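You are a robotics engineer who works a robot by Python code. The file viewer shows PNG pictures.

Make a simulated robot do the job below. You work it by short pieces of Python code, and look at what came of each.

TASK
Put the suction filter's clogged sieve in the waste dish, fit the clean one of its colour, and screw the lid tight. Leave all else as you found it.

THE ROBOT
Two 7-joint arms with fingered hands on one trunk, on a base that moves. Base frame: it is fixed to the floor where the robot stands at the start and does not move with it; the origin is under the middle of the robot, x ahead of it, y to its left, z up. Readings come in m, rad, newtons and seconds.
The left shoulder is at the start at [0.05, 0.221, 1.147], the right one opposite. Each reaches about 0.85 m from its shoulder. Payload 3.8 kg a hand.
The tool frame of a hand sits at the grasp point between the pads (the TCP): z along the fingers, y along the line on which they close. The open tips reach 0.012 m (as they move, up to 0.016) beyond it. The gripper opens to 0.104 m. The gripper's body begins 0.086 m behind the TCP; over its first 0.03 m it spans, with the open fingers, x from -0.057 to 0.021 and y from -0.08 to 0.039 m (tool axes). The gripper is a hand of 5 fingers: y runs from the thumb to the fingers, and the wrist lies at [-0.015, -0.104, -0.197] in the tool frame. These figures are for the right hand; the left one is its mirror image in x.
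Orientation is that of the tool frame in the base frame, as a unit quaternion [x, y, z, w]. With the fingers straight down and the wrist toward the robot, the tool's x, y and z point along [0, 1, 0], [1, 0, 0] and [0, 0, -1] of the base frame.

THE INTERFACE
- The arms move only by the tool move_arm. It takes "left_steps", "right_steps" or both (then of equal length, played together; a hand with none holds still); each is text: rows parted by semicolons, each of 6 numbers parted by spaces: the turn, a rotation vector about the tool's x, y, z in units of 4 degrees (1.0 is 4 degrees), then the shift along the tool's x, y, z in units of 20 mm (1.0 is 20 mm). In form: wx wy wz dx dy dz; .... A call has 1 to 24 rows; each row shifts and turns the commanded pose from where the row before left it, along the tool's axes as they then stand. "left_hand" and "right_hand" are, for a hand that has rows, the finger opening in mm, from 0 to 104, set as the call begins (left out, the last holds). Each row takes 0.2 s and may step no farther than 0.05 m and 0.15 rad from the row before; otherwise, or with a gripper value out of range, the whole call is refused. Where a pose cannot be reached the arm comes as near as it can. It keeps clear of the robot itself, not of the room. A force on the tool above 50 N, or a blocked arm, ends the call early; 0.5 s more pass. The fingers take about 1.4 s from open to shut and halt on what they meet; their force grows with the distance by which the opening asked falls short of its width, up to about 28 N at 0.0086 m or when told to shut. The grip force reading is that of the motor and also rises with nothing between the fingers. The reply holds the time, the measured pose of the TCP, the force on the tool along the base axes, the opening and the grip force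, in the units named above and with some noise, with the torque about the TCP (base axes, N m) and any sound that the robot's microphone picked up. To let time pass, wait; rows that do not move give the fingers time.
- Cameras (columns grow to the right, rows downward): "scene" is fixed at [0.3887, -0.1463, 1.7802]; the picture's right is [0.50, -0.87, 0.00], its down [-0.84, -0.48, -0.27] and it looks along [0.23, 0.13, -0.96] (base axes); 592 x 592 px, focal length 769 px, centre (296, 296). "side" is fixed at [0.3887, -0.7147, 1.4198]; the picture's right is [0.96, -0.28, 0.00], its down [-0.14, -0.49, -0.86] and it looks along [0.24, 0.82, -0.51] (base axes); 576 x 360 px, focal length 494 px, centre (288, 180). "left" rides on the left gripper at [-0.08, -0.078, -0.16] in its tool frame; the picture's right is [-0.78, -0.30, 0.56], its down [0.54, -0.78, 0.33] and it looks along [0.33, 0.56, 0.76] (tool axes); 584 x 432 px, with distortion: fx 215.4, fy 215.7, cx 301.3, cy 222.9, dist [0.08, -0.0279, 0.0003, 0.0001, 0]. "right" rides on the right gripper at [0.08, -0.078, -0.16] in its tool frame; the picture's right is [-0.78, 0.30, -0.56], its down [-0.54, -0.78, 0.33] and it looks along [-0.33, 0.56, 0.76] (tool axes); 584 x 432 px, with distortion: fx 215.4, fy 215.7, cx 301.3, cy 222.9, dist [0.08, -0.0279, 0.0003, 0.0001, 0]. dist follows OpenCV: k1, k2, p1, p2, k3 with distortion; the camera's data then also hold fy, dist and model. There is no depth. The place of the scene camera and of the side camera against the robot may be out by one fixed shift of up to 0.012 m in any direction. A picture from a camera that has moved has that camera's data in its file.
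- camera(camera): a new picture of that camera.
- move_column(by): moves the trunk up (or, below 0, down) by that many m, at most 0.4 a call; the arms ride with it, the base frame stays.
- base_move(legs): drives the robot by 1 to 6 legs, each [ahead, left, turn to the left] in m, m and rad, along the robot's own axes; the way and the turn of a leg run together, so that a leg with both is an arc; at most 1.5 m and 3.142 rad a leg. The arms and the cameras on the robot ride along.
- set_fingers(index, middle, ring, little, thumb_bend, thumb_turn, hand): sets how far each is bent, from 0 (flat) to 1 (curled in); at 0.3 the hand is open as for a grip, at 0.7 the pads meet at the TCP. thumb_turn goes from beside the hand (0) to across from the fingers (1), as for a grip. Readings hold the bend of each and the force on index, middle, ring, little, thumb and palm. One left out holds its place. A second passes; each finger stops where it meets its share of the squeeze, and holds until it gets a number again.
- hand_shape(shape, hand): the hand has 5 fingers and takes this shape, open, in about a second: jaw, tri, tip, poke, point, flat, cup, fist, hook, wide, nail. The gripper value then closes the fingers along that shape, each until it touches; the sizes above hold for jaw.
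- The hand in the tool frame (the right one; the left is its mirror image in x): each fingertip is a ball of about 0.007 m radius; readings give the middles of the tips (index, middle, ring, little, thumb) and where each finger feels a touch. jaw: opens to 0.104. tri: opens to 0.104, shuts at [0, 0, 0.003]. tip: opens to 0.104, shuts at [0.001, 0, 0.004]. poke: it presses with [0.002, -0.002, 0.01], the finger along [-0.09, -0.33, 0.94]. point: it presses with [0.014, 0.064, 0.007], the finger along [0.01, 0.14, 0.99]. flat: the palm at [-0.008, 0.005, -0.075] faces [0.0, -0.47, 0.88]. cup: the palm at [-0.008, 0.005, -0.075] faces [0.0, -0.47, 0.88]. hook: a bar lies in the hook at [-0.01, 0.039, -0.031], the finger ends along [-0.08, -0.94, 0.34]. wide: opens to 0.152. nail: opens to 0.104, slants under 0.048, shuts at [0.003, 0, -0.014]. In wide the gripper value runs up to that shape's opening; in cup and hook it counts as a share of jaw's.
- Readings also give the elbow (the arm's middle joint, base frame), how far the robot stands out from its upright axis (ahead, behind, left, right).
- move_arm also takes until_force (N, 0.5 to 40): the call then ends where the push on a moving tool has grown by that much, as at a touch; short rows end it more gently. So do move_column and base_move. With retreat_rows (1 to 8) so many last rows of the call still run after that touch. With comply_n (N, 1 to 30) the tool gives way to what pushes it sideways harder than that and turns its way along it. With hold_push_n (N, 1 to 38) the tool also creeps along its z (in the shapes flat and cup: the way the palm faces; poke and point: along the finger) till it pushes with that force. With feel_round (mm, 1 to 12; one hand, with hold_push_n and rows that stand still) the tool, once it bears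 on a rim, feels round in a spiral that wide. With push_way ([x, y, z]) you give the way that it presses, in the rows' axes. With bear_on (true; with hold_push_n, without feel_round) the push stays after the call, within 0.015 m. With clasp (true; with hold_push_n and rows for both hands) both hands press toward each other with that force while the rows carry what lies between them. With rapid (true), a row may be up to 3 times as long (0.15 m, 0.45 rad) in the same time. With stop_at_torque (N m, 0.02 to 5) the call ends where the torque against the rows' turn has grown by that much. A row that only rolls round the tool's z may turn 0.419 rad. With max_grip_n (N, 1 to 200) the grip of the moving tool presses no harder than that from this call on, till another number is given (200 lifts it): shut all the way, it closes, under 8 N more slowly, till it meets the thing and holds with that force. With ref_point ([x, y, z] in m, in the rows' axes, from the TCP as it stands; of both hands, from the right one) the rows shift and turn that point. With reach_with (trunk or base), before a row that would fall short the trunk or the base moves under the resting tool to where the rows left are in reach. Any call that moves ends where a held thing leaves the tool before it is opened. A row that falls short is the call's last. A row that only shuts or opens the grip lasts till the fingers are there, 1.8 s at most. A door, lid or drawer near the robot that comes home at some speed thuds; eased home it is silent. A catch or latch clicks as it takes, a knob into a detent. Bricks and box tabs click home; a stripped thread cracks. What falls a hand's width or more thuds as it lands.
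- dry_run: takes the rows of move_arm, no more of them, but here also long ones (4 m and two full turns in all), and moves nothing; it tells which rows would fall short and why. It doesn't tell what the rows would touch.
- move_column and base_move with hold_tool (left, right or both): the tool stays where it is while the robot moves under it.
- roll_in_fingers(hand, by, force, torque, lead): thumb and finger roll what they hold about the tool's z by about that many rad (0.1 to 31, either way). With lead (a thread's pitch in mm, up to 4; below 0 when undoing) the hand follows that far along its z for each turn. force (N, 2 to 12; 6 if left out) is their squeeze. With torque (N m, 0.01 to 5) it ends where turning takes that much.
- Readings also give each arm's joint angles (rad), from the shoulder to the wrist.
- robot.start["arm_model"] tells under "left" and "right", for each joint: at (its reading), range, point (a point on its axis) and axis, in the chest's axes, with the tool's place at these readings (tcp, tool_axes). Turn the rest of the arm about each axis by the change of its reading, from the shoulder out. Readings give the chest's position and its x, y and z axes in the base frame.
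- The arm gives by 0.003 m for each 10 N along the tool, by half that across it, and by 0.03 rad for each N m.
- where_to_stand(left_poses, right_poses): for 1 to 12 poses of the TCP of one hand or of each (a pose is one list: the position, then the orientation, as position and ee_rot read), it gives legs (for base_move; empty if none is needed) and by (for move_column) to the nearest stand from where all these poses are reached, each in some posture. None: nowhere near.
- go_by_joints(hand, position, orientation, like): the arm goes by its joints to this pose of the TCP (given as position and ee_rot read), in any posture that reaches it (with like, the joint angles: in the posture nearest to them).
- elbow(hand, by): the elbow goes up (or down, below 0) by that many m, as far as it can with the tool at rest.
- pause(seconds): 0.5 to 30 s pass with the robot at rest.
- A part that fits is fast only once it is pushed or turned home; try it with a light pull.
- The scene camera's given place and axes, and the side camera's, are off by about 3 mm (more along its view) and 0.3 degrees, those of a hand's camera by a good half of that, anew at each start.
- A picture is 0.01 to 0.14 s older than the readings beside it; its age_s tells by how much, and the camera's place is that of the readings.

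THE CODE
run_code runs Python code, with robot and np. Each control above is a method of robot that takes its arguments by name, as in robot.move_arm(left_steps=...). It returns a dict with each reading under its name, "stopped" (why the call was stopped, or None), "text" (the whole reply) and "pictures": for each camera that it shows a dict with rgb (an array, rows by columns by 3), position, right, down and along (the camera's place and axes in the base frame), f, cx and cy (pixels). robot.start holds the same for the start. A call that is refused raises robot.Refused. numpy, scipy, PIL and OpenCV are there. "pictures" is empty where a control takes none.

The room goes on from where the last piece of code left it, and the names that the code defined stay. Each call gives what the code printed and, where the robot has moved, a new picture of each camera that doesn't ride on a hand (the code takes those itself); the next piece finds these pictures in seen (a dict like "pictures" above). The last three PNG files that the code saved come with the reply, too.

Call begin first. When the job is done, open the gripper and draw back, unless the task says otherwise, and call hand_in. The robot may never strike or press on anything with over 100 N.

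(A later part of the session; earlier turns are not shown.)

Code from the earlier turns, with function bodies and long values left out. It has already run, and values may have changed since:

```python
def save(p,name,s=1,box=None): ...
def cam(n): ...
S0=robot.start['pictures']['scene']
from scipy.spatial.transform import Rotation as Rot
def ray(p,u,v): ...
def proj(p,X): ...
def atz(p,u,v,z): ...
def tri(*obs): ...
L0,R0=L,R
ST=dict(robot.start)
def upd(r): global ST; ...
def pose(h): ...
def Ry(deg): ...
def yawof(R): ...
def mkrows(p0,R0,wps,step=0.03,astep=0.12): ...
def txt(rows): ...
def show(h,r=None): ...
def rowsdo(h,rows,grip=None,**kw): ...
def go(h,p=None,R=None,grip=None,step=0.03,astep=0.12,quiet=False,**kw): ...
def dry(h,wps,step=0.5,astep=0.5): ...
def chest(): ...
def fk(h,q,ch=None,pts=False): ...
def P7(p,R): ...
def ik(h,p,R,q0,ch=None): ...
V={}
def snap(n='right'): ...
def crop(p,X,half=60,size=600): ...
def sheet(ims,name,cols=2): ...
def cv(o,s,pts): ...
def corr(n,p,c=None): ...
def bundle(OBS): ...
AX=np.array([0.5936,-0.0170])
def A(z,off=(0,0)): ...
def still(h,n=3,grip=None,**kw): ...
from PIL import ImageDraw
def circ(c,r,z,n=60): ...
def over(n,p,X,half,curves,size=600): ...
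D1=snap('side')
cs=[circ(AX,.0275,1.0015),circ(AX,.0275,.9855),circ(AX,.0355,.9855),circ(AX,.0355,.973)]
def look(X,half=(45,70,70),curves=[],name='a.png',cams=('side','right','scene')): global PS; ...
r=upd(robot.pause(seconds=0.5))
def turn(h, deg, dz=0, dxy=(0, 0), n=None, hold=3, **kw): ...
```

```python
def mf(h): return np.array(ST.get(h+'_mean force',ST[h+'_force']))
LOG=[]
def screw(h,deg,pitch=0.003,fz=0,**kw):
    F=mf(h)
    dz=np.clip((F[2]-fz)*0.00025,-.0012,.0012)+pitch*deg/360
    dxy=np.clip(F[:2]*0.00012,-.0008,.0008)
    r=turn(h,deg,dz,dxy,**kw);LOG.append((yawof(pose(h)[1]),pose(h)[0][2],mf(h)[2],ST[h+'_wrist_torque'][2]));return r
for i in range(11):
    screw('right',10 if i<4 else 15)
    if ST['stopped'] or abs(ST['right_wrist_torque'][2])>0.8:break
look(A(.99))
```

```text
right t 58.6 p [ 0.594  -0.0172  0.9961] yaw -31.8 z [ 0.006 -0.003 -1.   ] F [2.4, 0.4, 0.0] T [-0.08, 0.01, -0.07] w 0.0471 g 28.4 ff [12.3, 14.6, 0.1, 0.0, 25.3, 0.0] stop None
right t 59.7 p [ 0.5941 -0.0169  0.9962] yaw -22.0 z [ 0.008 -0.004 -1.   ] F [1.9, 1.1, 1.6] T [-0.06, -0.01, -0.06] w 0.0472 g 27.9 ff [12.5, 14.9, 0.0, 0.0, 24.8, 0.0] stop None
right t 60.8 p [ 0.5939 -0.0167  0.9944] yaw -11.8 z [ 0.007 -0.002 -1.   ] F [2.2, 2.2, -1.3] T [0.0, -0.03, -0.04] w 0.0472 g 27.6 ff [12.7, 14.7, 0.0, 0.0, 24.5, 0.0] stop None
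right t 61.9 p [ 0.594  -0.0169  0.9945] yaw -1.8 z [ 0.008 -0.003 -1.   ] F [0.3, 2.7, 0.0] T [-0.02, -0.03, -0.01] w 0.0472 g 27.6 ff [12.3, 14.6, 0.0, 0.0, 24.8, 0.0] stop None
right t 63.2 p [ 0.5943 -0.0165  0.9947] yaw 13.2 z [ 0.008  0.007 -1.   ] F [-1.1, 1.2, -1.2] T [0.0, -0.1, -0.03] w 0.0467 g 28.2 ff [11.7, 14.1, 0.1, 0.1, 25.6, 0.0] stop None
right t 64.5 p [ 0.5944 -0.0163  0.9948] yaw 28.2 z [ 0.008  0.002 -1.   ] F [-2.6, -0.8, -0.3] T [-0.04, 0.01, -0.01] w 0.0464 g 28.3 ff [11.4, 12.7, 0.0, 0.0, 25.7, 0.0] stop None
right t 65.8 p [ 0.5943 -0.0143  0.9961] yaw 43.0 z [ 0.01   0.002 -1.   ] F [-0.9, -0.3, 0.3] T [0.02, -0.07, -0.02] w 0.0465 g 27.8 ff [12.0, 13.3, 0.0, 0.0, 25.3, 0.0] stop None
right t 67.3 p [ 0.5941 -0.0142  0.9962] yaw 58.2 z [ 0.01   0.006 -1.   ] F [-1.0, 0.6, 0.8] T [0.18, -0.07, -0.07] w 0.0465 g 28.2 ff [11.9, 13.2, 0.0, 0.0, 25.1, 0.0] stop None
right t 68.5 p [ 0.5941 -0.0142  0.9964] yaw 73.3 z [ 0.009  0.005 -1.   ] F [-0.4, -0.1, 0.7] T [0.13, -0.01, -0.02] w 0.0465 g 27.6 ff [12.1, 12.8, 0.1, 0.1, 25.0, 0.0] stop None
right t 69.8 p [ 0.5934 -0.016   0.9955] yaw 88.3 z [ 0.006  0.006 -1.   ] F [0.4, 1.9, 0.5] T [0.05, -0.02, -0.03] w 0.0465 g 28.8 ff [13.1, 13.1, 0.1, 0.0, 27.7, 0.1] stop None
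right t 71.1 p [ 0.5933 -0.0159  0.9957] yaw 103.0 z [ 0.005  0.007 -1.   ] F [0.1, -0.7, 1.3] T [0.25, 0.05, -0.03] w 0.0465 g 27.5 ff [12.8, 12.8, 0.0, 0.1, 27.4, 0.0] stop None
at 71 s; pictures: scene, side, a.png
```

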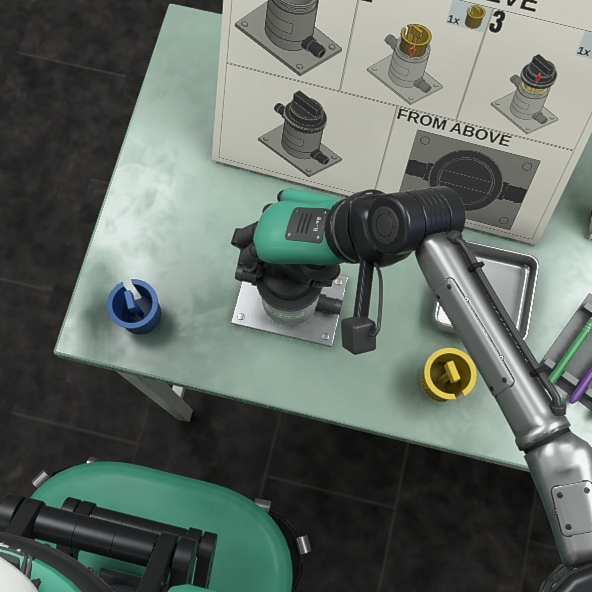

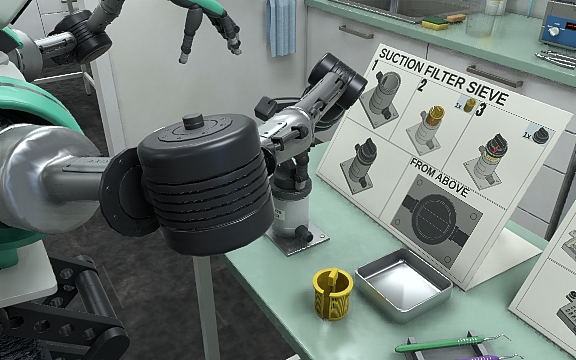

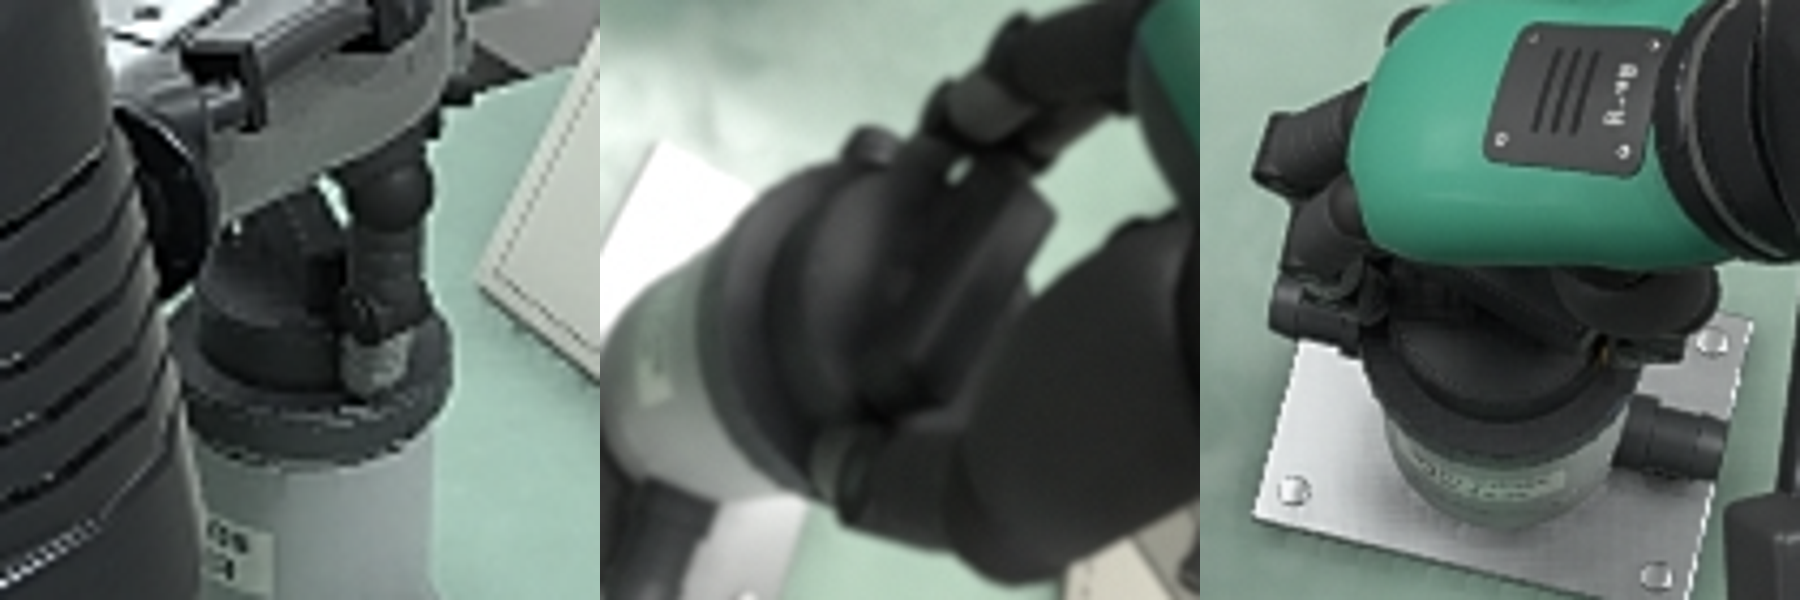

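```python
for i in range(5):
    screw('right',15,fz=-2.5)
    if ST['stopped'] or abs(ST['right_wrist_torque'][2])>0.8:break
for i in range(3):
    turn('right',0,0.0007);print(mf('right'))
    if mf('right')[2]<-4:break
look(A(.99))
```

```text
right t 72.4 p [ 0.5933 -0.0159  0.9959] yaw 118.2 z [ 0.003  0.005 -1.   ] F [-1.1, -1.0, -2.2] T [0.21, 0.11, -0.02] w 0.0465 g 28.4 ff [13.1, 12.7, 0.0, 0.0, 26.1, 0.0] stop None
right t 73.7 p [ 0.5932 -0.016   0.996 ] yaw 133.2 z [-0.001  0.004 -1.   ] F [-2.1, -0.8, -2.6] T [0.21, 0.19, -0.03] w 0.0465 g 28.1 ff [12.9, 13.3, 0.1, 0.0, 26.3, 0.0] stop None
right t 75.0 p [ 0.593  -0.016   0.9971] yaw 148.2 z [-0.     0.004 -1.   ] F [-1.3, 0.3, -1.1] T [0.11, 0.21, -0.04] w 0.0465 g 27.1 ff [12.7, 13.5, 0.0, 0.0, 26.4, 0.0] stop None
right t 76.3 p [ 0.593  -0.0162  0.9972] yaw 162.9 z [-0.004  0.002 -1.   ] F [-1.7, 0.6, -2.2] T [0.02, 0.17, 0.03] w 0.0465 g 28.7 ff [12.8, 13.7, 0.0, 0.0, 27.3, 0.0] stop None
right t 77.6 p [ 0.5931 -0.0158  0.9974] yaw 178.1 z [ 0.  0. -1.] F [-2.4, 0.5, -4.2] T [0.03, 0.28, 0.0] w 0.0465 g 28.2 ff [13.4, 13.0, 0.0, 0.0, 25.1, 0.1] stop None
right t 78.5 p [ 0.5931 -0.0159  0.9975] yaw 178.1 z [-0.    -0.003 -1.   ] F [-1.2, 0.3, -4.3] T [0.0, 0.3, 0.01] w 0.0465 g 28.0 ff [13.5, 13.2, 0.1, 0.0, 24.9, 0.1] stop None
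[-2.05  0.75 -4.95]
at 79 s; pictures: scene, side, a.png
```

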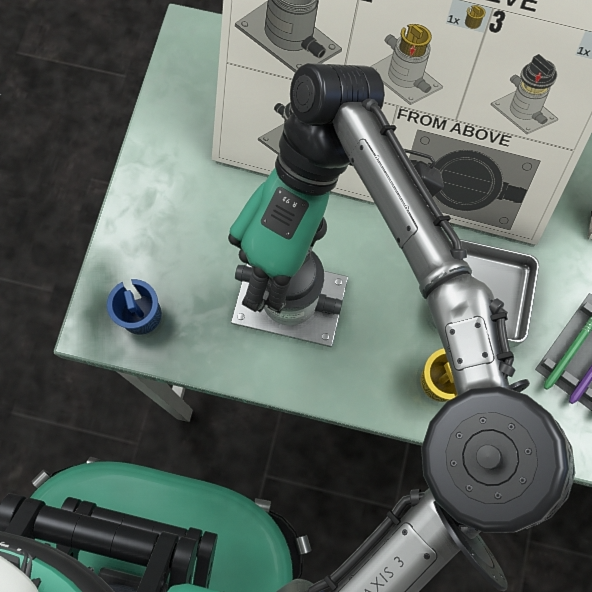

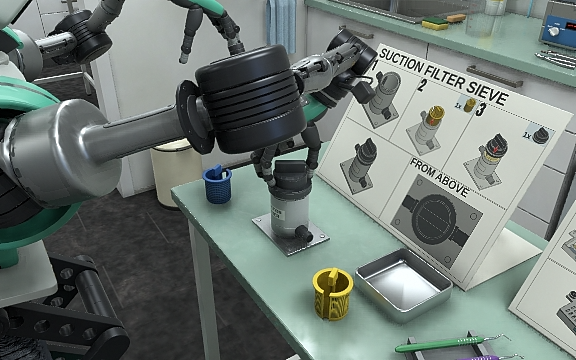

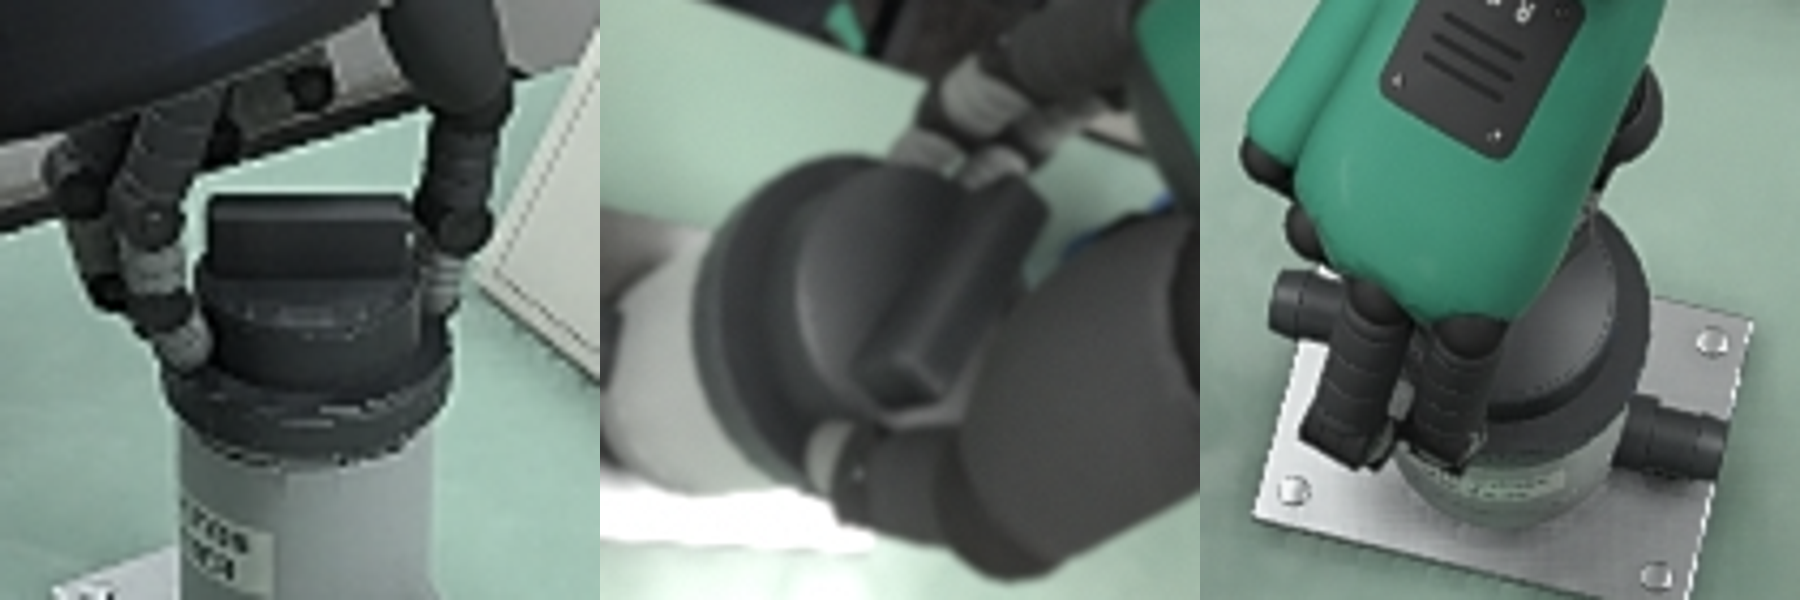

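```python
turn('right',0,-0.001)
still('right',4,76)
go('right',A(1.035),step=0.015)
go('right',A(1.035),Ry(90));go('right',A(1.035),Ry(-2))
go('right',A(0.9965),Ry(-2),until_force=4,step=0.01)
go('right',A(0.9965),Ry(-2))
still('right',5,0);still('right',3);show('right')
for i in range(8):
    screw('right',15,fz=-3)
    if ST['stopped'] or abs(ST['right_wrist_torque'][2])>0.8:break
look(A(.99))
```

```text
right t 79.4 p [ 0.5931 -0.0159  0.9975] yaw 178.1 z [-0.    -0.003 -1.   ] F [-2.4, 0.6, -5.2] T [0.04, 0.28, -0.01] w 0.0465 g 28.3 ff [13.5, 13.1, 0.0, 0.0, 24.9, 0.1] stop None
right t 82.6 p [ 0.5951 -0.0177  1.036 ] yaw 178.1 z [ 0.006  0.003 -1.   ] F [-0.3, 0.3, -0.2] T [0.01, -0.02, 0.01] w 0.0769 g 0.1 ff [0.0, 0.0, 0.0, 0.0, 0.0, 0.0] stop None
right t 85.6 p [ 0.5931 -0.0161  1.0354] yaw 90.1 z [-0.004 -0.002 -1.   ] F [-0.2, 0.6, -0.3] T [0.0, -0.01, 0.0] w 0.0769 g 0.1 ff [0.0, 0.1, 0.0, 0.1, 0.1, 0.0] stop None
right t 88.9 p [ 0.5945 -0.0166  1.035 ] yaw -2.1 z [ 0.008 -0.006 -1.   ] F [0.8, 0.5, -0.2] T [0.01, 0.07, 0.01] w 0.0769 g 0.0 ff [0.0, 0.0, 0.0, 0.0, 0.0, 0.0] stop None
right t 90.8 p [ 0.5929 -0.0174  0.9966] yaw -2.1 z [ 0.001  0.001 -1.   ] F [0.1, -0.5, -0.6] T [0.02, 0.01, 0.04] w 0.0769 g 0.1 ff [0.0, 0.0, 0.0, 0.1, 0.1, 0.1] stop None
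right t 91.5 p [ 0.5928 -0.0172  0.9961] yaw -1.8 z [-0.004  0.004 -1.   ] F [0.0, -0.6, 0.1] T [0.01, 0.0, 0.03] w 0.0769 g 0.0 ff [0.1, 0.0, 0.0, 0.0, 0.1, 0.1] stop None
right t 94.7 p [ 0.5936 -0.0173  0.9957] yaw -1.6 z [-0.001  0.004 -1.   ] F [0.6, 0.6, 1.2] T [0.02, -0.06, -0.02] w 0.0488 g 27.8 ff [13.3, 14.1, 0.1, 0.0, 30.9, 0.0] stop None
right t 96.5 p [ 0.5939 -0.0173  0.9959] yaw 13.4 z [-0.005  0.007 -1.   ] F [2.7, -0.9, -1.9] T [-0.03, -0.13, -0.04] w 0.0487 g 27.8 ff [13.8, 14.7, 0.1, 0.1, 26.9, 0.0] stop None
right t 97.8 p [ 0.594  -0.0175  0.9969] yaw 28.2 z [-0.003 -0.001 -1.   ] F [1.0, 1.4, -4.9] T [-0.01, -0.04, -0.02] w 0.0485 g 27.7 ff [13.7, 13.6, 0.0, 0.1, 26.3, 0.1] stop None
right t 99.1 p [ 0.5941 -0.0172  0.997 ] yaw 43.1 z [-0.001  0.003 -1.   ] F [1.8, 0.0, -2.2] T [0.02, -0.06, 0.05] w 0.0482 g 28.2 ff [13.5, 13.9, 0.0, 0.0, 28.0, 0.0] stop None
right t 100.4 p [ 0.5948 -0.0181  0.9974] yaw 58.3 z [-0.005  0.004 -1.   ] F [2.5, -1.0, -4.3] T [0.0, -0.04, -0.04] w 0.0482 g 28.0 ff [13.6, 13.2, 0.1, 0.0, 27.2, 0.1] stop None
right t 101.7 p [ 0.5952 -0.0178  0.9977] yaw 73.2 z [-0.007  0.007 -1.   ] F [2.5, -1.3, -2.7] T [0.0, -0.01, -0.03] w 0.0471 g 27.8 ff [14.1, 13.0, 0.1, 0.0, 27.4, 0.0] stop None
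right t 103.1 p [ 0.5955 -0.0164  0.9981] yaw 88.4 z [-0.008  0.002 -1.   ] F [2.0, 2.0, -1.9] T [-0.02, -0.01, -0.02] w 0.0471 g 27.9 ff [13.7, 13.4, 0.0, 0.0, 26.6, 0.1] stop None
right t 104.4 p [ 0.5952 -0.0162  0.9983] yaw 103.1 z [-0.006  0.001 -1.   ] F [1.0, 2.1, -3.4] T [0.0, 0.0, -0.05] w 0.0473 g 28.2 ff [13.3, 13.4, 0.0, 0.0, 26.7, 0.1] stop None
right t 105.7 p [ 0.5951 -0.0159  0.9977] yaw 118.4 z [-0.009  0.002 -1.   ] F [0.7, 0.8, -1.4] T [0.01, -0.01, -0.02] w 0.0473 g 28.5 ff [13.1, 13.3, 0.0, 0.0, 26.6, 0.1] stop None
at 106 s; pictures: scene, side, a.png
```

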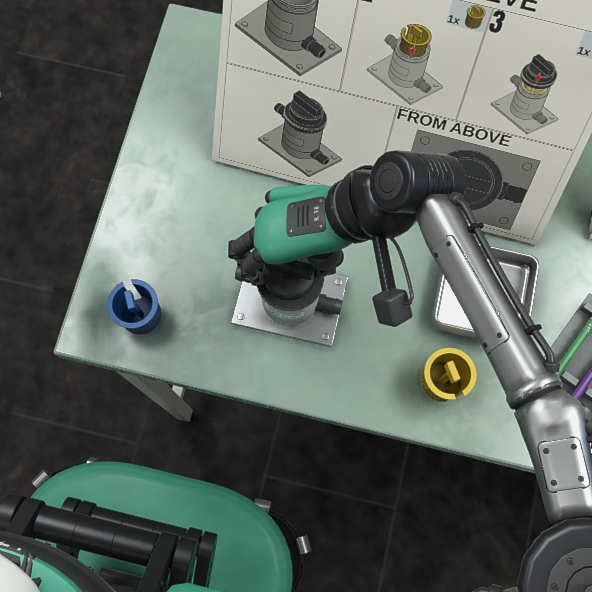

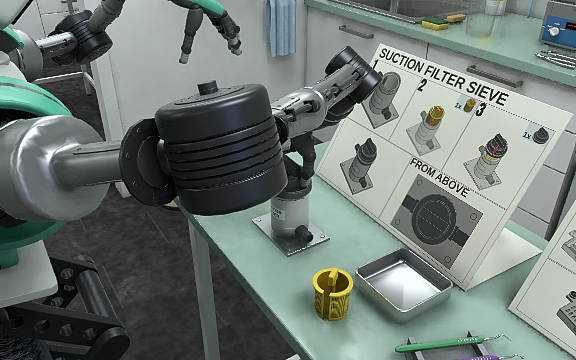

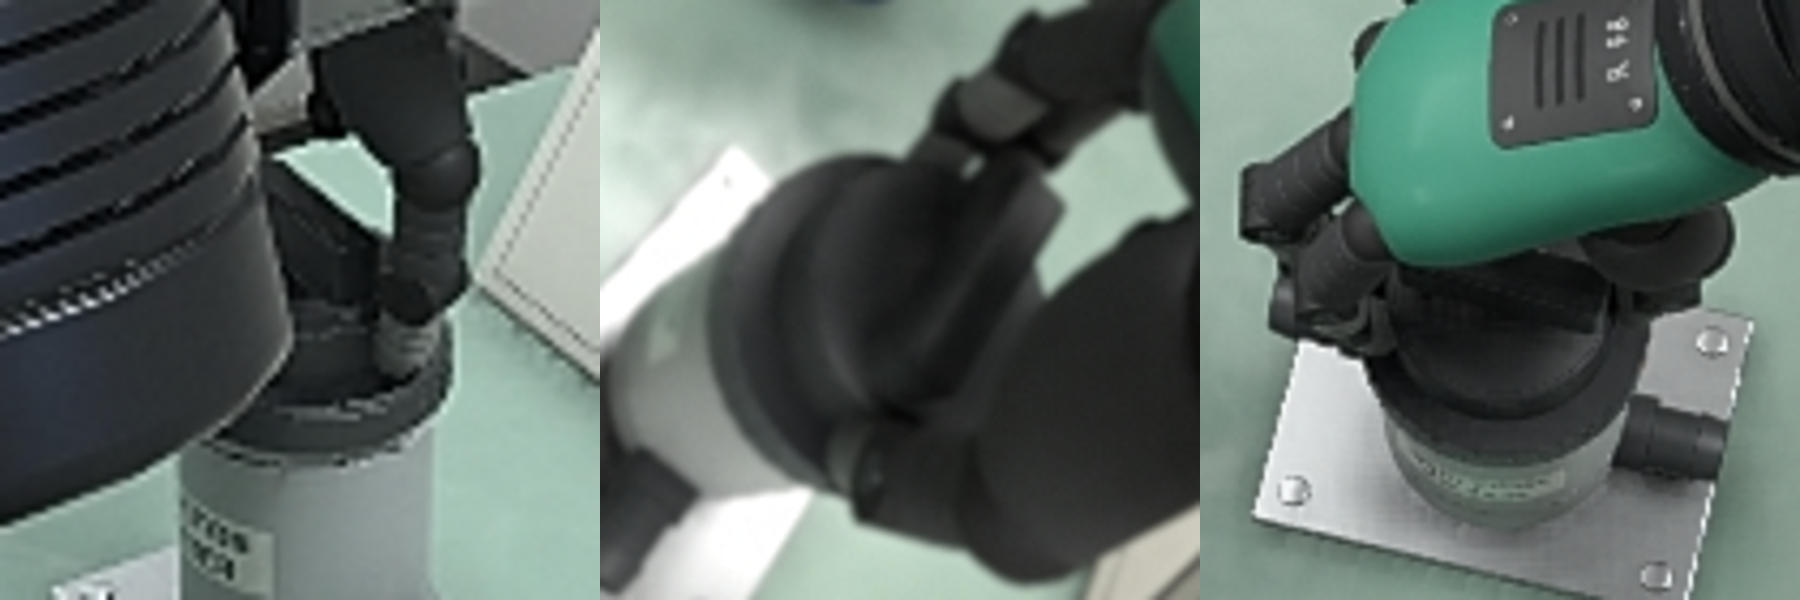

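```python
def tryfree():
    z0=pose('right')[0][2];n=0
    while n<6:
        turn('right',0,0.0012,hold=4);n+=1
        if mf('right')[2]<-5:
            turn('right',0,-0.0012,hold=3);return False
    return True
free=tryfree();print('free',free,mf('right'))
k=0
while not free and k<2:
    screw('right',15,fz=-3);screw('right',15,fz=-3);k+=1
    free=tryfree();print('free',free,mf('right'))
look(A(.99))
```

```text
right t 106.8 p [ 0.5951 -0.0159  0.9977] yaw 118.4 z [-0.009  0.002 -1.   ] F [-0.4, 1.6, -5.0] T [-0.03, 0.01, -0.04] w 0.0467 g 27.8 ff [13.2, 13.3, 0.0, 0.0, 25.6, 0.1] stop None
right t 107.9 p [ 0.5954 -0.0158  0.9978] yaw 118.4 z [-0.009  0.002 -1.   ] F [-0.1, 2.6, -8.7] T [0.02, -0.09, -0.05] w 0.0471 g 27.9 ff [12.3, 14.5, 0.0, 0.0, 24.9, 0.0] stop None
right t 108.8 p [ 0.5954 -0.0158  0.9978] yaw 118.4 z [-0.009  0.002 -1.   ] F [0.7, 2.2, -5.2] T [0.02, -0.04, 0.0] w 0.0471 g 27.4 ff [12.4, 14.5, 0.1, 0.0, 25.5, 0.1] stop None
free False [-0.05  2.09 -6.31]
right t 110.1 p [ 0.5952 -0.0154  0.9979] yaw 133.1 z [-0.008  0.003 -1.   ] F [-1.1, 2.7, -5.3] T [0.04, -0.03, -0.02] w 0.0471 g 28.1 ff [12.5, 14.5, 0.0, 0.1, 25.8, 0.0] stop None
right t 111.4 p [ 0.5961 -0.0155  0.9977] yaw 148.3 z [-0.006  0.006 -1.   ] F [0.4, 1.7, -3.2] T [0.02, -0.06, -0.05] w 0.0471 g 28.3 ff [12.1, 14.2, 0.0, 0.0, 27.7, 0.1] stop None
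right t 112.5 p [ 0.5966 -0.0155  0.9979] yaw 148.3 z [-0.007  0.005 -1.   ] F [2.0, 2.2, -6.2] T [0.06, -0.01, 0.0] w 0.0451 g 28.5 ff [12.9, 10.6, 0.0, 0.0, 24.4, 0.0] stop None
right t 113.4 p [ 0.5965 -0.0156  0.9979] yaw 148.3 z [-0.007  0.005 -1.   ] F [2.4, 1.9, -5.6] T [0.0, -0.04, 0.02] w 0.0451 g 27.7 ff [13.1, 10.3, 0.0, 0.1, 24.5, 0.0] stop None
free False [ 1.78  1.38 -6.13]
right t 114.7 p [ 0.5961 -0.0136  0.9986] yaw 163.3 z [-0.008  0.007 -1.   ] F [2.0, 2.4, -2.2] T [-0.02, -0.05, -0.03] w 0.0451 g 28.0 ff [13.7, 10.2, 0.0, 0.1, 26.5, 0.0] stop None
right t 116.0 p [ 0.5959 -0.0136  0.9987] yaw 178.2 z [-0.01   0.004 -1.   ] F [1.0, 2.0, -2.0] T [0.01, -0.04, -0.06] w 0.0442 g 28.3 ff [14.5, 10.8, 0.1, 0.0, 27.9, 0.0] stop None
right t 117.1 p [ 0.5959 -0.0136  0.9987] yaw 178.2 z [-0.01   0.004 -1.   ] F [1.4, 1.9, -4.2] T [0.0, 0.01, 0.0] w 0.0441 g 27.8 ff [14.5, 10.7, 0.0, 0.0, 27.1, 0.0] stop None
right t 118.2 p [ 0.596  -0.0136  0.9989] yaw 178.2 z [-0.01   0.004 -1.   ] F [-0.3, 1.8, -6.7] T [0.0, 0.05, -0.02] w 0.0441 g 28.1 ff [14.7, 10.7, 0.0, 0.1, 26.1, 0.0] stop None
right t 119.1 p [ 0.596  -0.0136  0.9988] yaw 178.2 z [-0.01   0.004 -1.   ] F [1.0, 0.5, -5.5] T [-0.04, 0.01, 0.0] w 0.0441 g 28.3 ff [14.7, 10.7, 0.0, 0.0, 26.4, 0.0] stop None
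free False [ 0.54  1.75 -5.32]
at 119 s; pictures: scene, side, a.png
```

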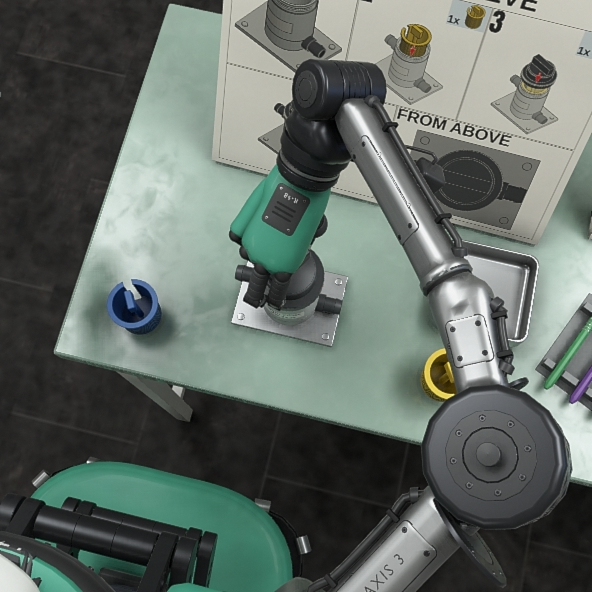

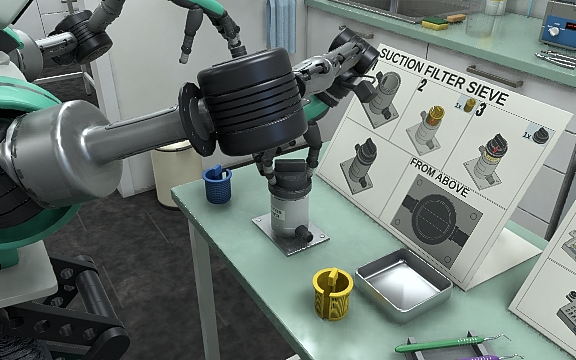

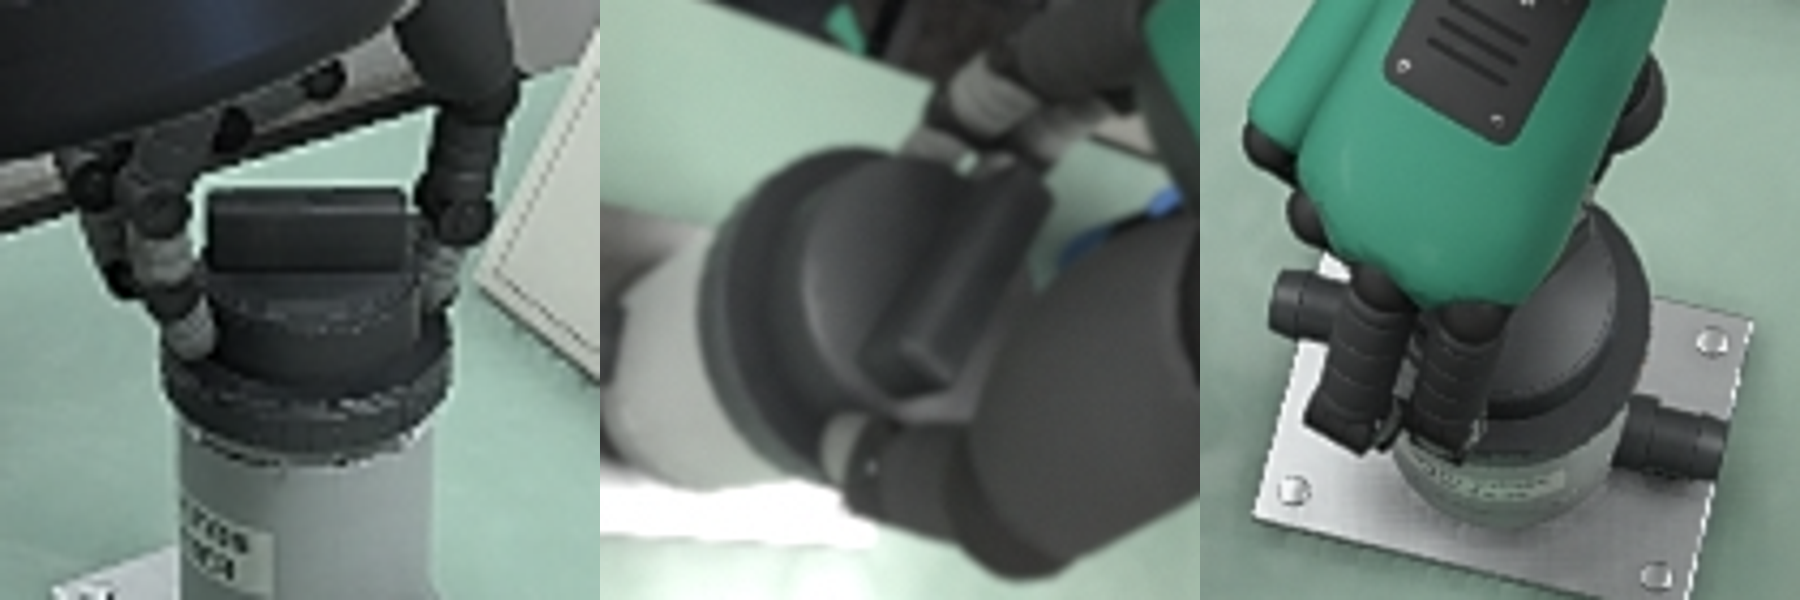

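```python
def regrip(yaw,z):
    still('right',4,76)
    go('right',A(1.04),step=0.015,quiet=True)
    y0=yawof(pose('right')[1])
    if y0<-120:y0+=360
    go('right',A(1.04),Ry((y0+yaw)/2),quiet=True);go('right',A(1.04),Ry(yaw),quiet=True)
    r=go('right',A(z),Ry(yaw),until_force=4,step=0.01)
    if r['stopped']: return False
    go('right',A(z),Ry(yaw))
    still('right',5,0);still('right',3);show('right');return True
turn('right',0,-0.001)
assert regrip(-2,0.9985)
z0=pose('right')[0][2]
for i in range(10):
    screw('right',15,fz=-4)
    if ST['stopped'] or abs(ST['right_wrist_torque'][2])>0.8:break
    if pose('right')[0][2]>z0+0.0045:print('rose');break
look(A(.99))
```

```text
right t 120.0 p [ 0.5959 -0.0136  0.9987] yaw 178.2 z [-0.01   0.004 -1.   ] F [0.8, 1.8, -1.7] T [-0.01, 0.01, -0.03] w 0.0443 g 27.9 ff [14.5, 10.5, 0.1, 0.0, 27.6, 0.0] stop None
right t 132.2 p [ 0.591  -0.0166  0.9977] yaw -1.9 z [ 0.001 -0.001 -1.   ] F [-0.9, -0.2, -0.1] T [-0.01, -0.02, 0.04] w 0.0762 g 0.0 ff [0.0, 0.0, 0.0, 0.0, 0.0, 0.0] stop None
right t 132.6 p [ 0.5936 -0.0173  0.9978] yaw -1.9 z [ 0.001 -0.001 -1.   ] F [0.3, 0.1, 0.4] T [0.02, -0.01, 0.02] w 0.0762 g 0.0 ff [0.1, 0.1, 0.0, 0.0, 0.0, 0.0] stop None
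right t 136.1 p [ 0.5933 -0.0174  0.9978] yaw -1.9 z [ 0.001 -0.001 -1.   ] F [-0.7, -0.1, -0.7] T [0.02, 0.05, -0.03] w 0.0467 g 23.2 ff [11.9, 7.6, 0.2, 0.0, 20.1, 0.1] stop None
right t 138.0 p [ 0.5938 -0.0175  0.9982] yaw 12.8 z [-0.003 -0.    -1.   ] F [0.2, -0.8, -1.9] T [-0.01, -0.01, 0.0] w 0.0436 g 28.1 ff [14.7, 10.0, 0.1, 0.0, 25.6, 0.0] stop None
right t 139.4 p [ 0.595  -0.0172  0.9987] yaw 28.0 z [ 0.  0. -1.] F [-1.0, -0.4, -6.1] T [-0.02, 0.07, 0.0] w 0.0438 g 28.2 ff [14.0, 8.8, 0.0, 0.1, 25.5, 0.0] stop None
right t 140.6 p [ 0.595  -0.0169  0.9986] yaw 42.9 z [-0.004  0.002 -1.   ] F [2.3, -0.2, -3.3] T [-0.05, -0.04, -0.03] w 0.0436 g 27.8 ff [15.5, 10.2, 0.1, 0.0, 24.9, 0.0] stop None
right t 141.9 p [ 0.5953 -0.0171  0.999 ] yaw 58.1 z [ 0.  0. -1.] F [1.1, 2.3, -4.7] T [0.08, -0.03, -0.03] w 0.0429 g 28.0 ff [16.3, 12.3, 0.0, 0.0, 26.3, 0.1] stop None
right t 143.2 p [ 0.5952 -0.0147  1.0002] yaw 73.0 z [ 0.003  0.004 -1.   ] F [2.4, -0.7, -2.4] T [0.03, -0.03, -0.01] w 0.043 g 28.0 ff [15.7, 12.5, 0.0, 0.0, 27.1, 0.0] stop None
right t 144.5 p [ 0.5954 -0.0144  1.0003] yaw 87.8 z [ 0.002  0.006 -1.   ] F [1.8, 0.2, -2.9] T [0.04, 0.01, 0.02] w 0.043 g 27.8 ff [15.9, 12.4, 0.0, 0.0, 26.9, 0.0] stop None
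right t 145.8 p [ 0.5964 -0.0168  1.0002] yaw 103.1 z [-0.003  0.006 -1.   ] F [1.8, 2.7, -4.0] T [0.0, 0.0, -0.04] w 0.043 g 27.9 ff [16.3, 12.2, 0.1, 0.0, 25.7, 0.0] stop None
right t 147.1 p [ 0.5958 -0.0152  1.0006] yaw 118.0 z [-0.006  0.007 -1.   ] F [0.9, 2.7, -5.3] T [0.02, -0.02, -0.01] w 0.043 g 28.1 ff [16.2, 11.8, 0.0, 0.0, 25.5, 0.0] stop None
right t 148.4 p [ 0.5954 -0.015   1.0007] yaw 133.2 z [-0.002  0.006 -1.   ] F [-1.7, 4.4, -3.7] T [0.03, 0.03, -0.04] w 0.043 g 27.8 ff [16.6, 12.9, 0.0, 0.0, 24.9, 0.1] stop None
right t 149.7 p [ 0.5956 -0.0158  1.0005] yaw 148.0 z [-0.005  0.004 -1.   ] F [-0.5, 4.3, -5.6] T [0.06, 0.04, -0.04] w 0.0429 g 28.4 ff [16.2, 13.1, 0.0, 0.1, 25.1, 0.0] stop None
at 150 s; pictures: scene, side, a.png
```

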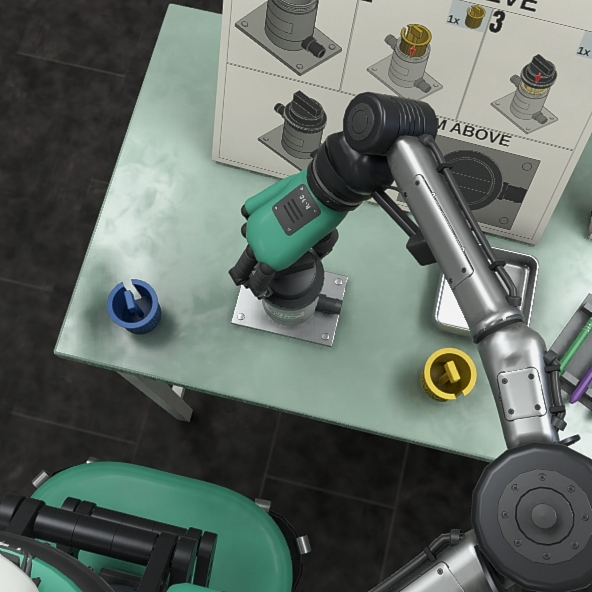

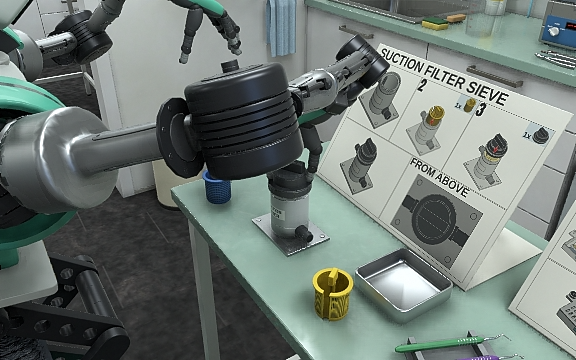

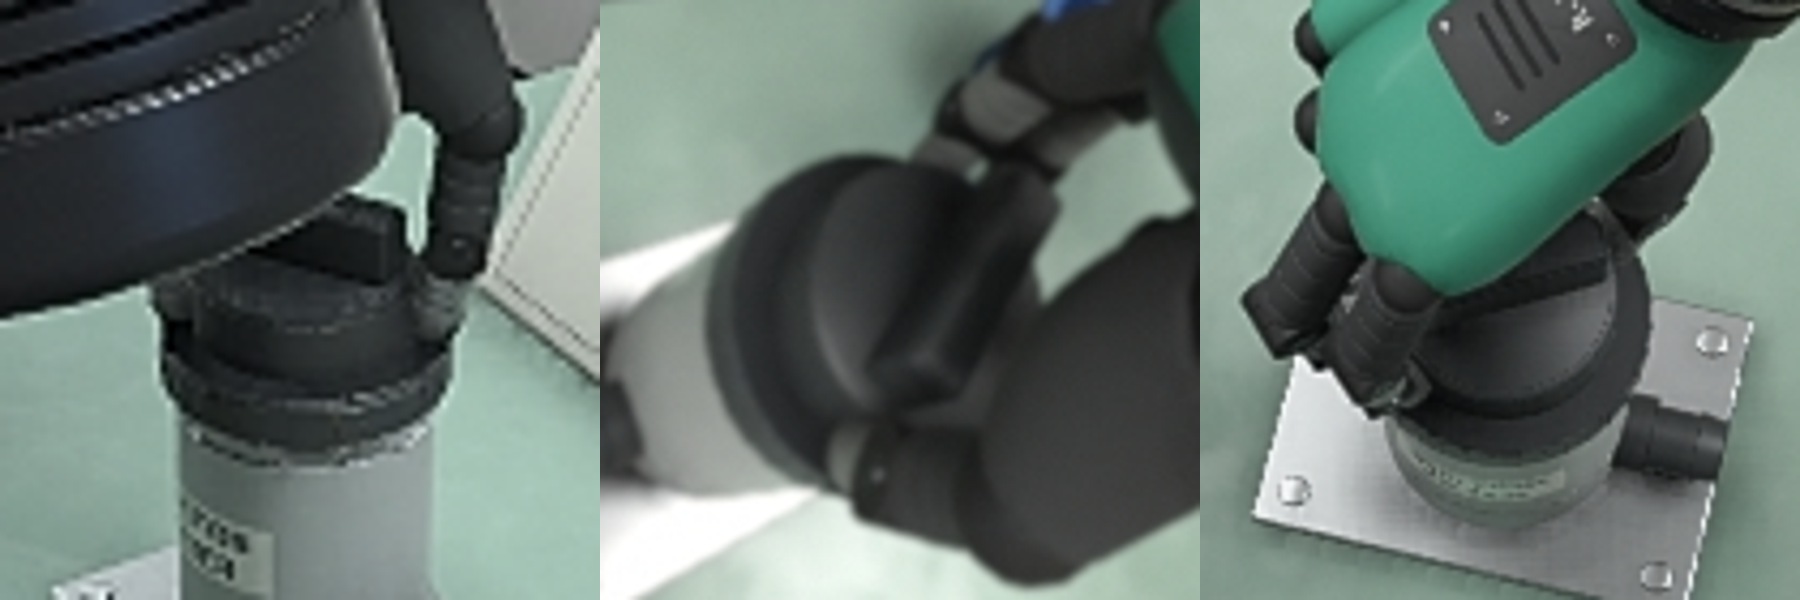

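```python
print(ST['right_fingertips'],ST.get('right_touch'))
screw('right',15,fz=-3);screw('right',15,fz=-3)
free=tryfree();print('free',free,mf('right'))
look(A(.99))
```

```text
[[0.0091, 0.0322, 0.0037], [-0.0091, 0.0317, 0.0041], [-0.0243, -0.0034, -0.0655], [-0.0375, -0.0052, -0.0699], [-0.0007, -0.0323, 0.0032]] [[0.0087, 0.0276, 0.0038], [-0.0077, 0.0278, 0.0036], None, None, [0.0017, -0.0276, 0.0033]]
right t 151.0 p [ 0.5951 -0.0156  1.0006] yaw 163.2 z [-0.007  0.002 -1.   ] F [-0.8, 2.6, -5.3] T [0.07, 0.03, -0.02] w 0.0429 g 27.8 ff [15.9, 13.0, 0.0, 0.0, 25.7, 0.1] stop None
right t 152.3 p [ 0.5943 -0.0134  1.0011] yaw 177.7 z [-0.008  0.    -1.   ] F [-2.8, 2.9, -2.6] T [0.01, 0.02, -0.05] w 0.0429 g 27.6 ff [16.2, 13.0, 0.0, 0.0, 25.4, 0.0] stop None
right t 153.4 p [ 0.5941 -0.0135  1.0012] yaw 177.7 z [-0.008  0.    -1.   ] F [-2.3, 3.3, -5.1] T [0.04, 0.07, 0.0] w 0.043 g 28.4 ff [15.5, 13.6, 0.0, 0.1, 26.4, 0.1] stop None
right t 154.5 p [ 0.5944 -0.0134  1.0013] yaw 177.7 z [-0.008  0.    -1.   ] F [-4.1, 2.4, -7.2] T [0.03, 0.02, 0.0] w 0.043 g 28.0 ff [16.7, 13.7, 0.0, 0.0, 26.5, 0.0] stop None
right t 155.4 p [ 0.5942 -0.0134  1.0012] yaw 177.7 z [-0.008  0.    -1.   ] F [-2.3, 3.8, -5.6] T [0.0, 0.04, 0.0] w 0.043 g 28.6 ff [16.0, 13.6, 0.1, 0.1, 26.9, 0.0] stop None
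free False [-1.66  3.16 -5.5 ]
at 155 s; pictures: scene, side, a.png
```

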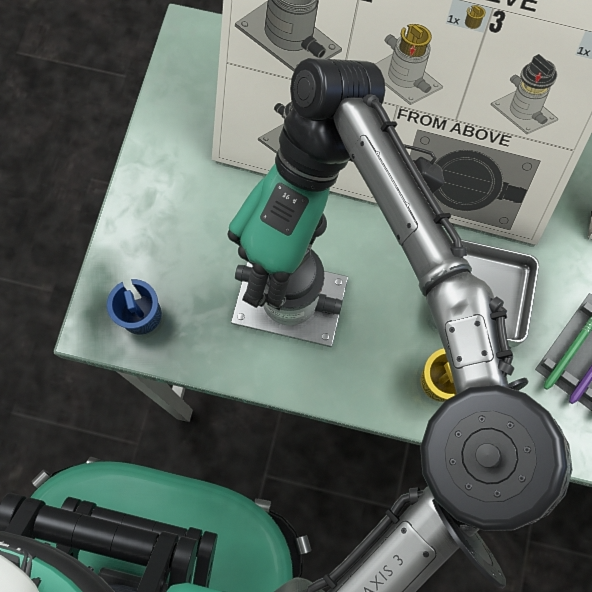

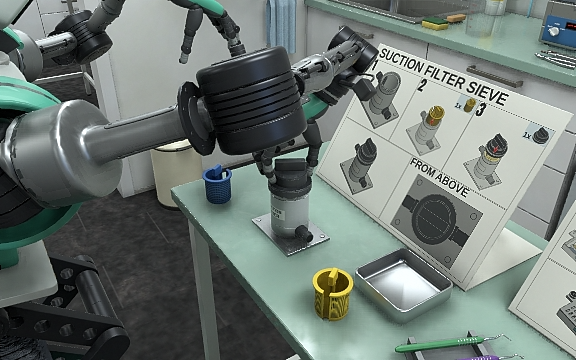

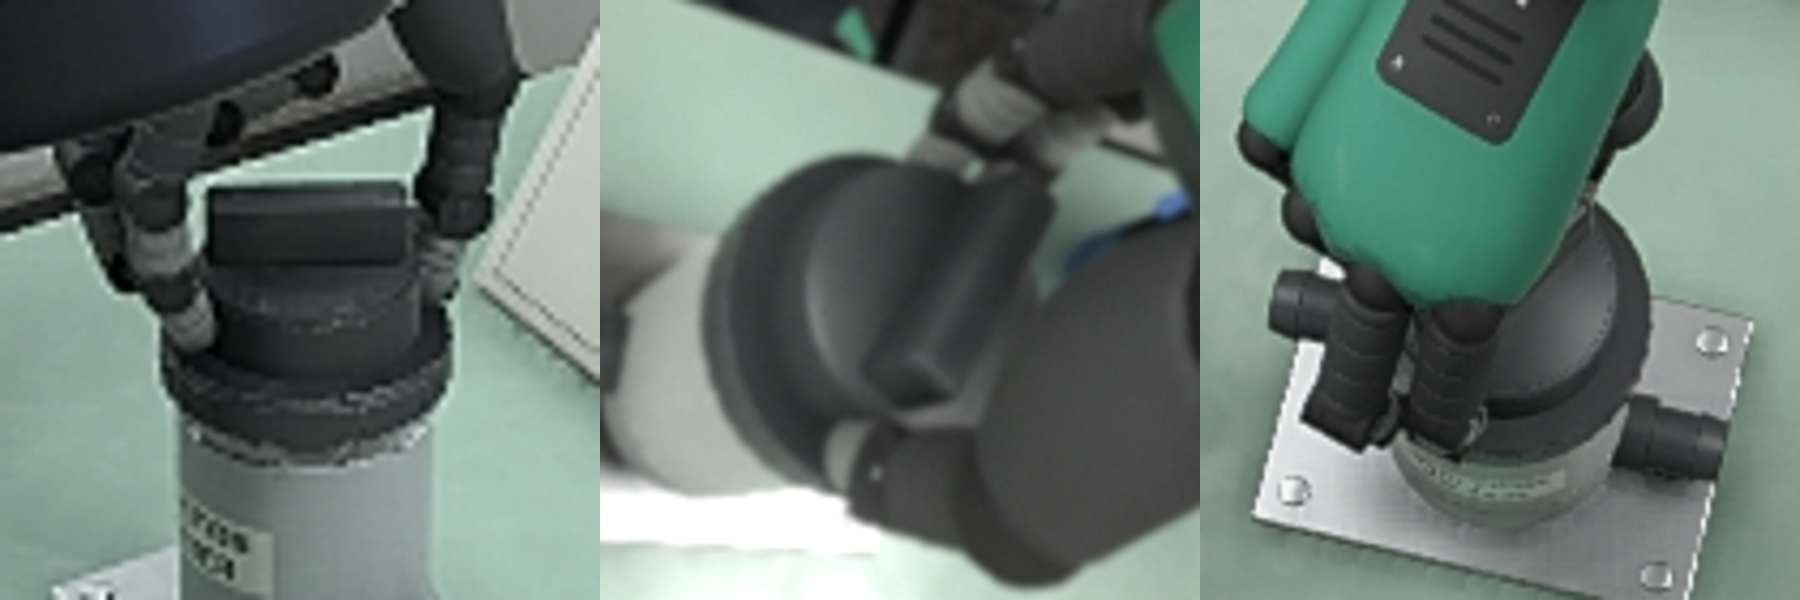

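```python
turn('right',0,-0.001)
assert regrip(-2,1.0)
z0=pose('right')[0][2]
for i in range(12):
    screw('right',15,fz=-4)
    if ST['stopped'] or abs(ST['right_wrist_torque'][2])>0.8:break
    if pose('right')[0][2]>z0+0.005:print('rose');break
look(A(.99))
```

```text
right t 156.3 p [ 0.5942 -0.0133  1.001 ] yaw 177.9 z [-0.008  0.    -1.   ] F [-1.0, 4.2, -3.9] T [0.0, 0.01, 0.01] w 0.0427 g 27.7 ff [15.6, 13.3, 0.0, 0.0, 27.1, 0.0] stop None
right t 169.0 p [ 0.5949 -0.018   0.9995] yaw -2.2 z [-0.004 -0.001 -1.   ] F [-0.2, -0.8, 0.0] T [0.01, 0.02, -0.02] w 0.0753 g 0.0 ff [0.1, 0.0, 0.1, 0.1, 0.0, 0.1] stop None
right t 169.5 p [ 0.5933 -0.0171  0.9994] yaw -2.1 z [ 0.01  -0.004 -1.   ] F [0.4, -0.7, 0.2] T [-0.04, -0.01, -0.01] w 0.0753 g 0.1 ff [0.0, 0.0, 0.0, 0.0, 0.1, 0.0] stop None
right t 172.6 p [ 0.5929 -0.0174  0.9994] yaw -1.9 z [ 0.006 -0.006 -1.   ] F [0.1, -1.9, 0.3] T [-0.01, 0.02, -0.05] w 0.0425 g 28.1 ff [15.2, 13.1, 0.0, 0.0, 28.1, 0.1] stop None
right t 173.9 p [ 0.5935 -0.0185  1.0012] yaw 12.9 z [ 0.006 -0.005 -1.   ] F [1.0, -3.1, -1.9] T [0.02, -0.04, 0.03] w 0.0424 g 27.9 ff [15.5, 12.6, 0.1, 0.0, 27.7, 0.0] stop None
right t 175.2 p [ 0.595  -0.0192  1.0006] yaw 28.2 z [ 0.006 -0.006 -1.   ] F [2.8, -1.0, -3.4] T [0.0, -0.01, -0.02] w 0.0429 g 27.7 ff [16.3, 12.4, 0.0, 0.0, 27.0, 0.0] stop None
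right t 176.5 p [ 0.5951 -0.0181  1.002 ] yaw 43.1 z [ 0.007 -0.003 -1.   ] F [2.9, -1.1, -5.1] T [0.03, -0.01, -0.04] w 0.0427 g 28.4 ff [15.4, 13.2, 0.1, 0.0, 27.6, 0.0] stop None
right t 177.8 p [ 0.5956 -0.0177  1.0022] yaw 58.1 z [ 0.01  -0.001 -1.   ] F [4.1, 0.7, -5.2] T [-0.03, -0.02, -0.04] w 0.0427 g 27.7 ff [15.9, 13.5, 0.1, 0.1, 26.5, 0.1] stop None
right t 179.1 p [ 0.5965 -0.0165  1.0022] yaw 73.1 z [ 0.004  0.001 -1.   ] F [3.1, 1.0, -5.0] T [0.07, -0.03, -0.01] w 0.0427 g 28.3 ff [15.7, 13.6, 0.0, 0.0, 26.8, 0.0] stop None
right t 180.5 p [ 0.5966 -0.0169  1.0023] yaw 87.8 z [ 0.01   0.006 -1.   ] F [2.3, 2.8, -3.5] T [0.0, -0.03, -0.05] w 0.043 g 27.7 ff [16.0, 13.4, 0.1, 0.0, 26.0, 0.0] stop None
right t 181.8 p [ 0.5962 -0.0161  1.0016] yaw 103.1 z [ 0.008  0.001 -1.   ] F [1.7, 3.0, -4.2] T [0.13, 0.03, -0.05] w 0.0425 g 27.8 ff [15.6, 13.9, 0.0, 0.1, 26.5, 0.0] stop None
right t 183.1 p [ 0.5957 -0.0157  1.0018] yaw 118.1 z [ 0.004  0.007 -1.   ] F [1.1, 3.6, -3.4] T [0.03, 0.02, -0.04] w 0.0424 g 28.0 ff [15.3, 14.8, 0.1, 0.0, 26.5, 0.0] stop None
right t 184.4 p [ 0.5954 -0.0162  1.0035] yaw 132.9 z [ 0.002  0.001 -1.   ] F [0.1, 4.1, -3.8] T [0.11, 0.06, -0.03] w 0.0424 g 27.9 ff [15.0, 14.9, 0.1, 0.0, 26.8, 0.1] stop None
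right t 185.7 p [ 0.5953 -0.0132  1.0033] yaw 148.1 z [ 0.003  0.006 -1.   ] F [-1.4, 3.7, -3.6] T [0.08, 0.07, 0.02] w 0.0425 g 28.0 ff [15.2, 14.0, 0.0, 0.0, 26.5, 0.0] stop None
right t 187.0 p [ 0.5949 -0.0127  1.0029] yaw 163.2 z [ 0.002  0.007 -1.   ] F [-0.4, 5.0, -4.6] T [0.05, 0.1, -0.02] w 0.0423 g 28.9 ff [15.2, 13.7, 0.0, 0.1, 26.6, 0.0] stop None
right t 188.3 p [ 0.5942 -0.0134  1.0024] yaw 178.2 z [-0.003  0.003 -1.   ] F [-1.6, 3.8, -5.3] T [0.04, 0.09, -0.07] w 0.0425 g 27.5 ff [15.0, 15.0, 0.0, 0.0, 26.7, 0.0] stop None
at 188 s; pictures: scene, side, a.png
```

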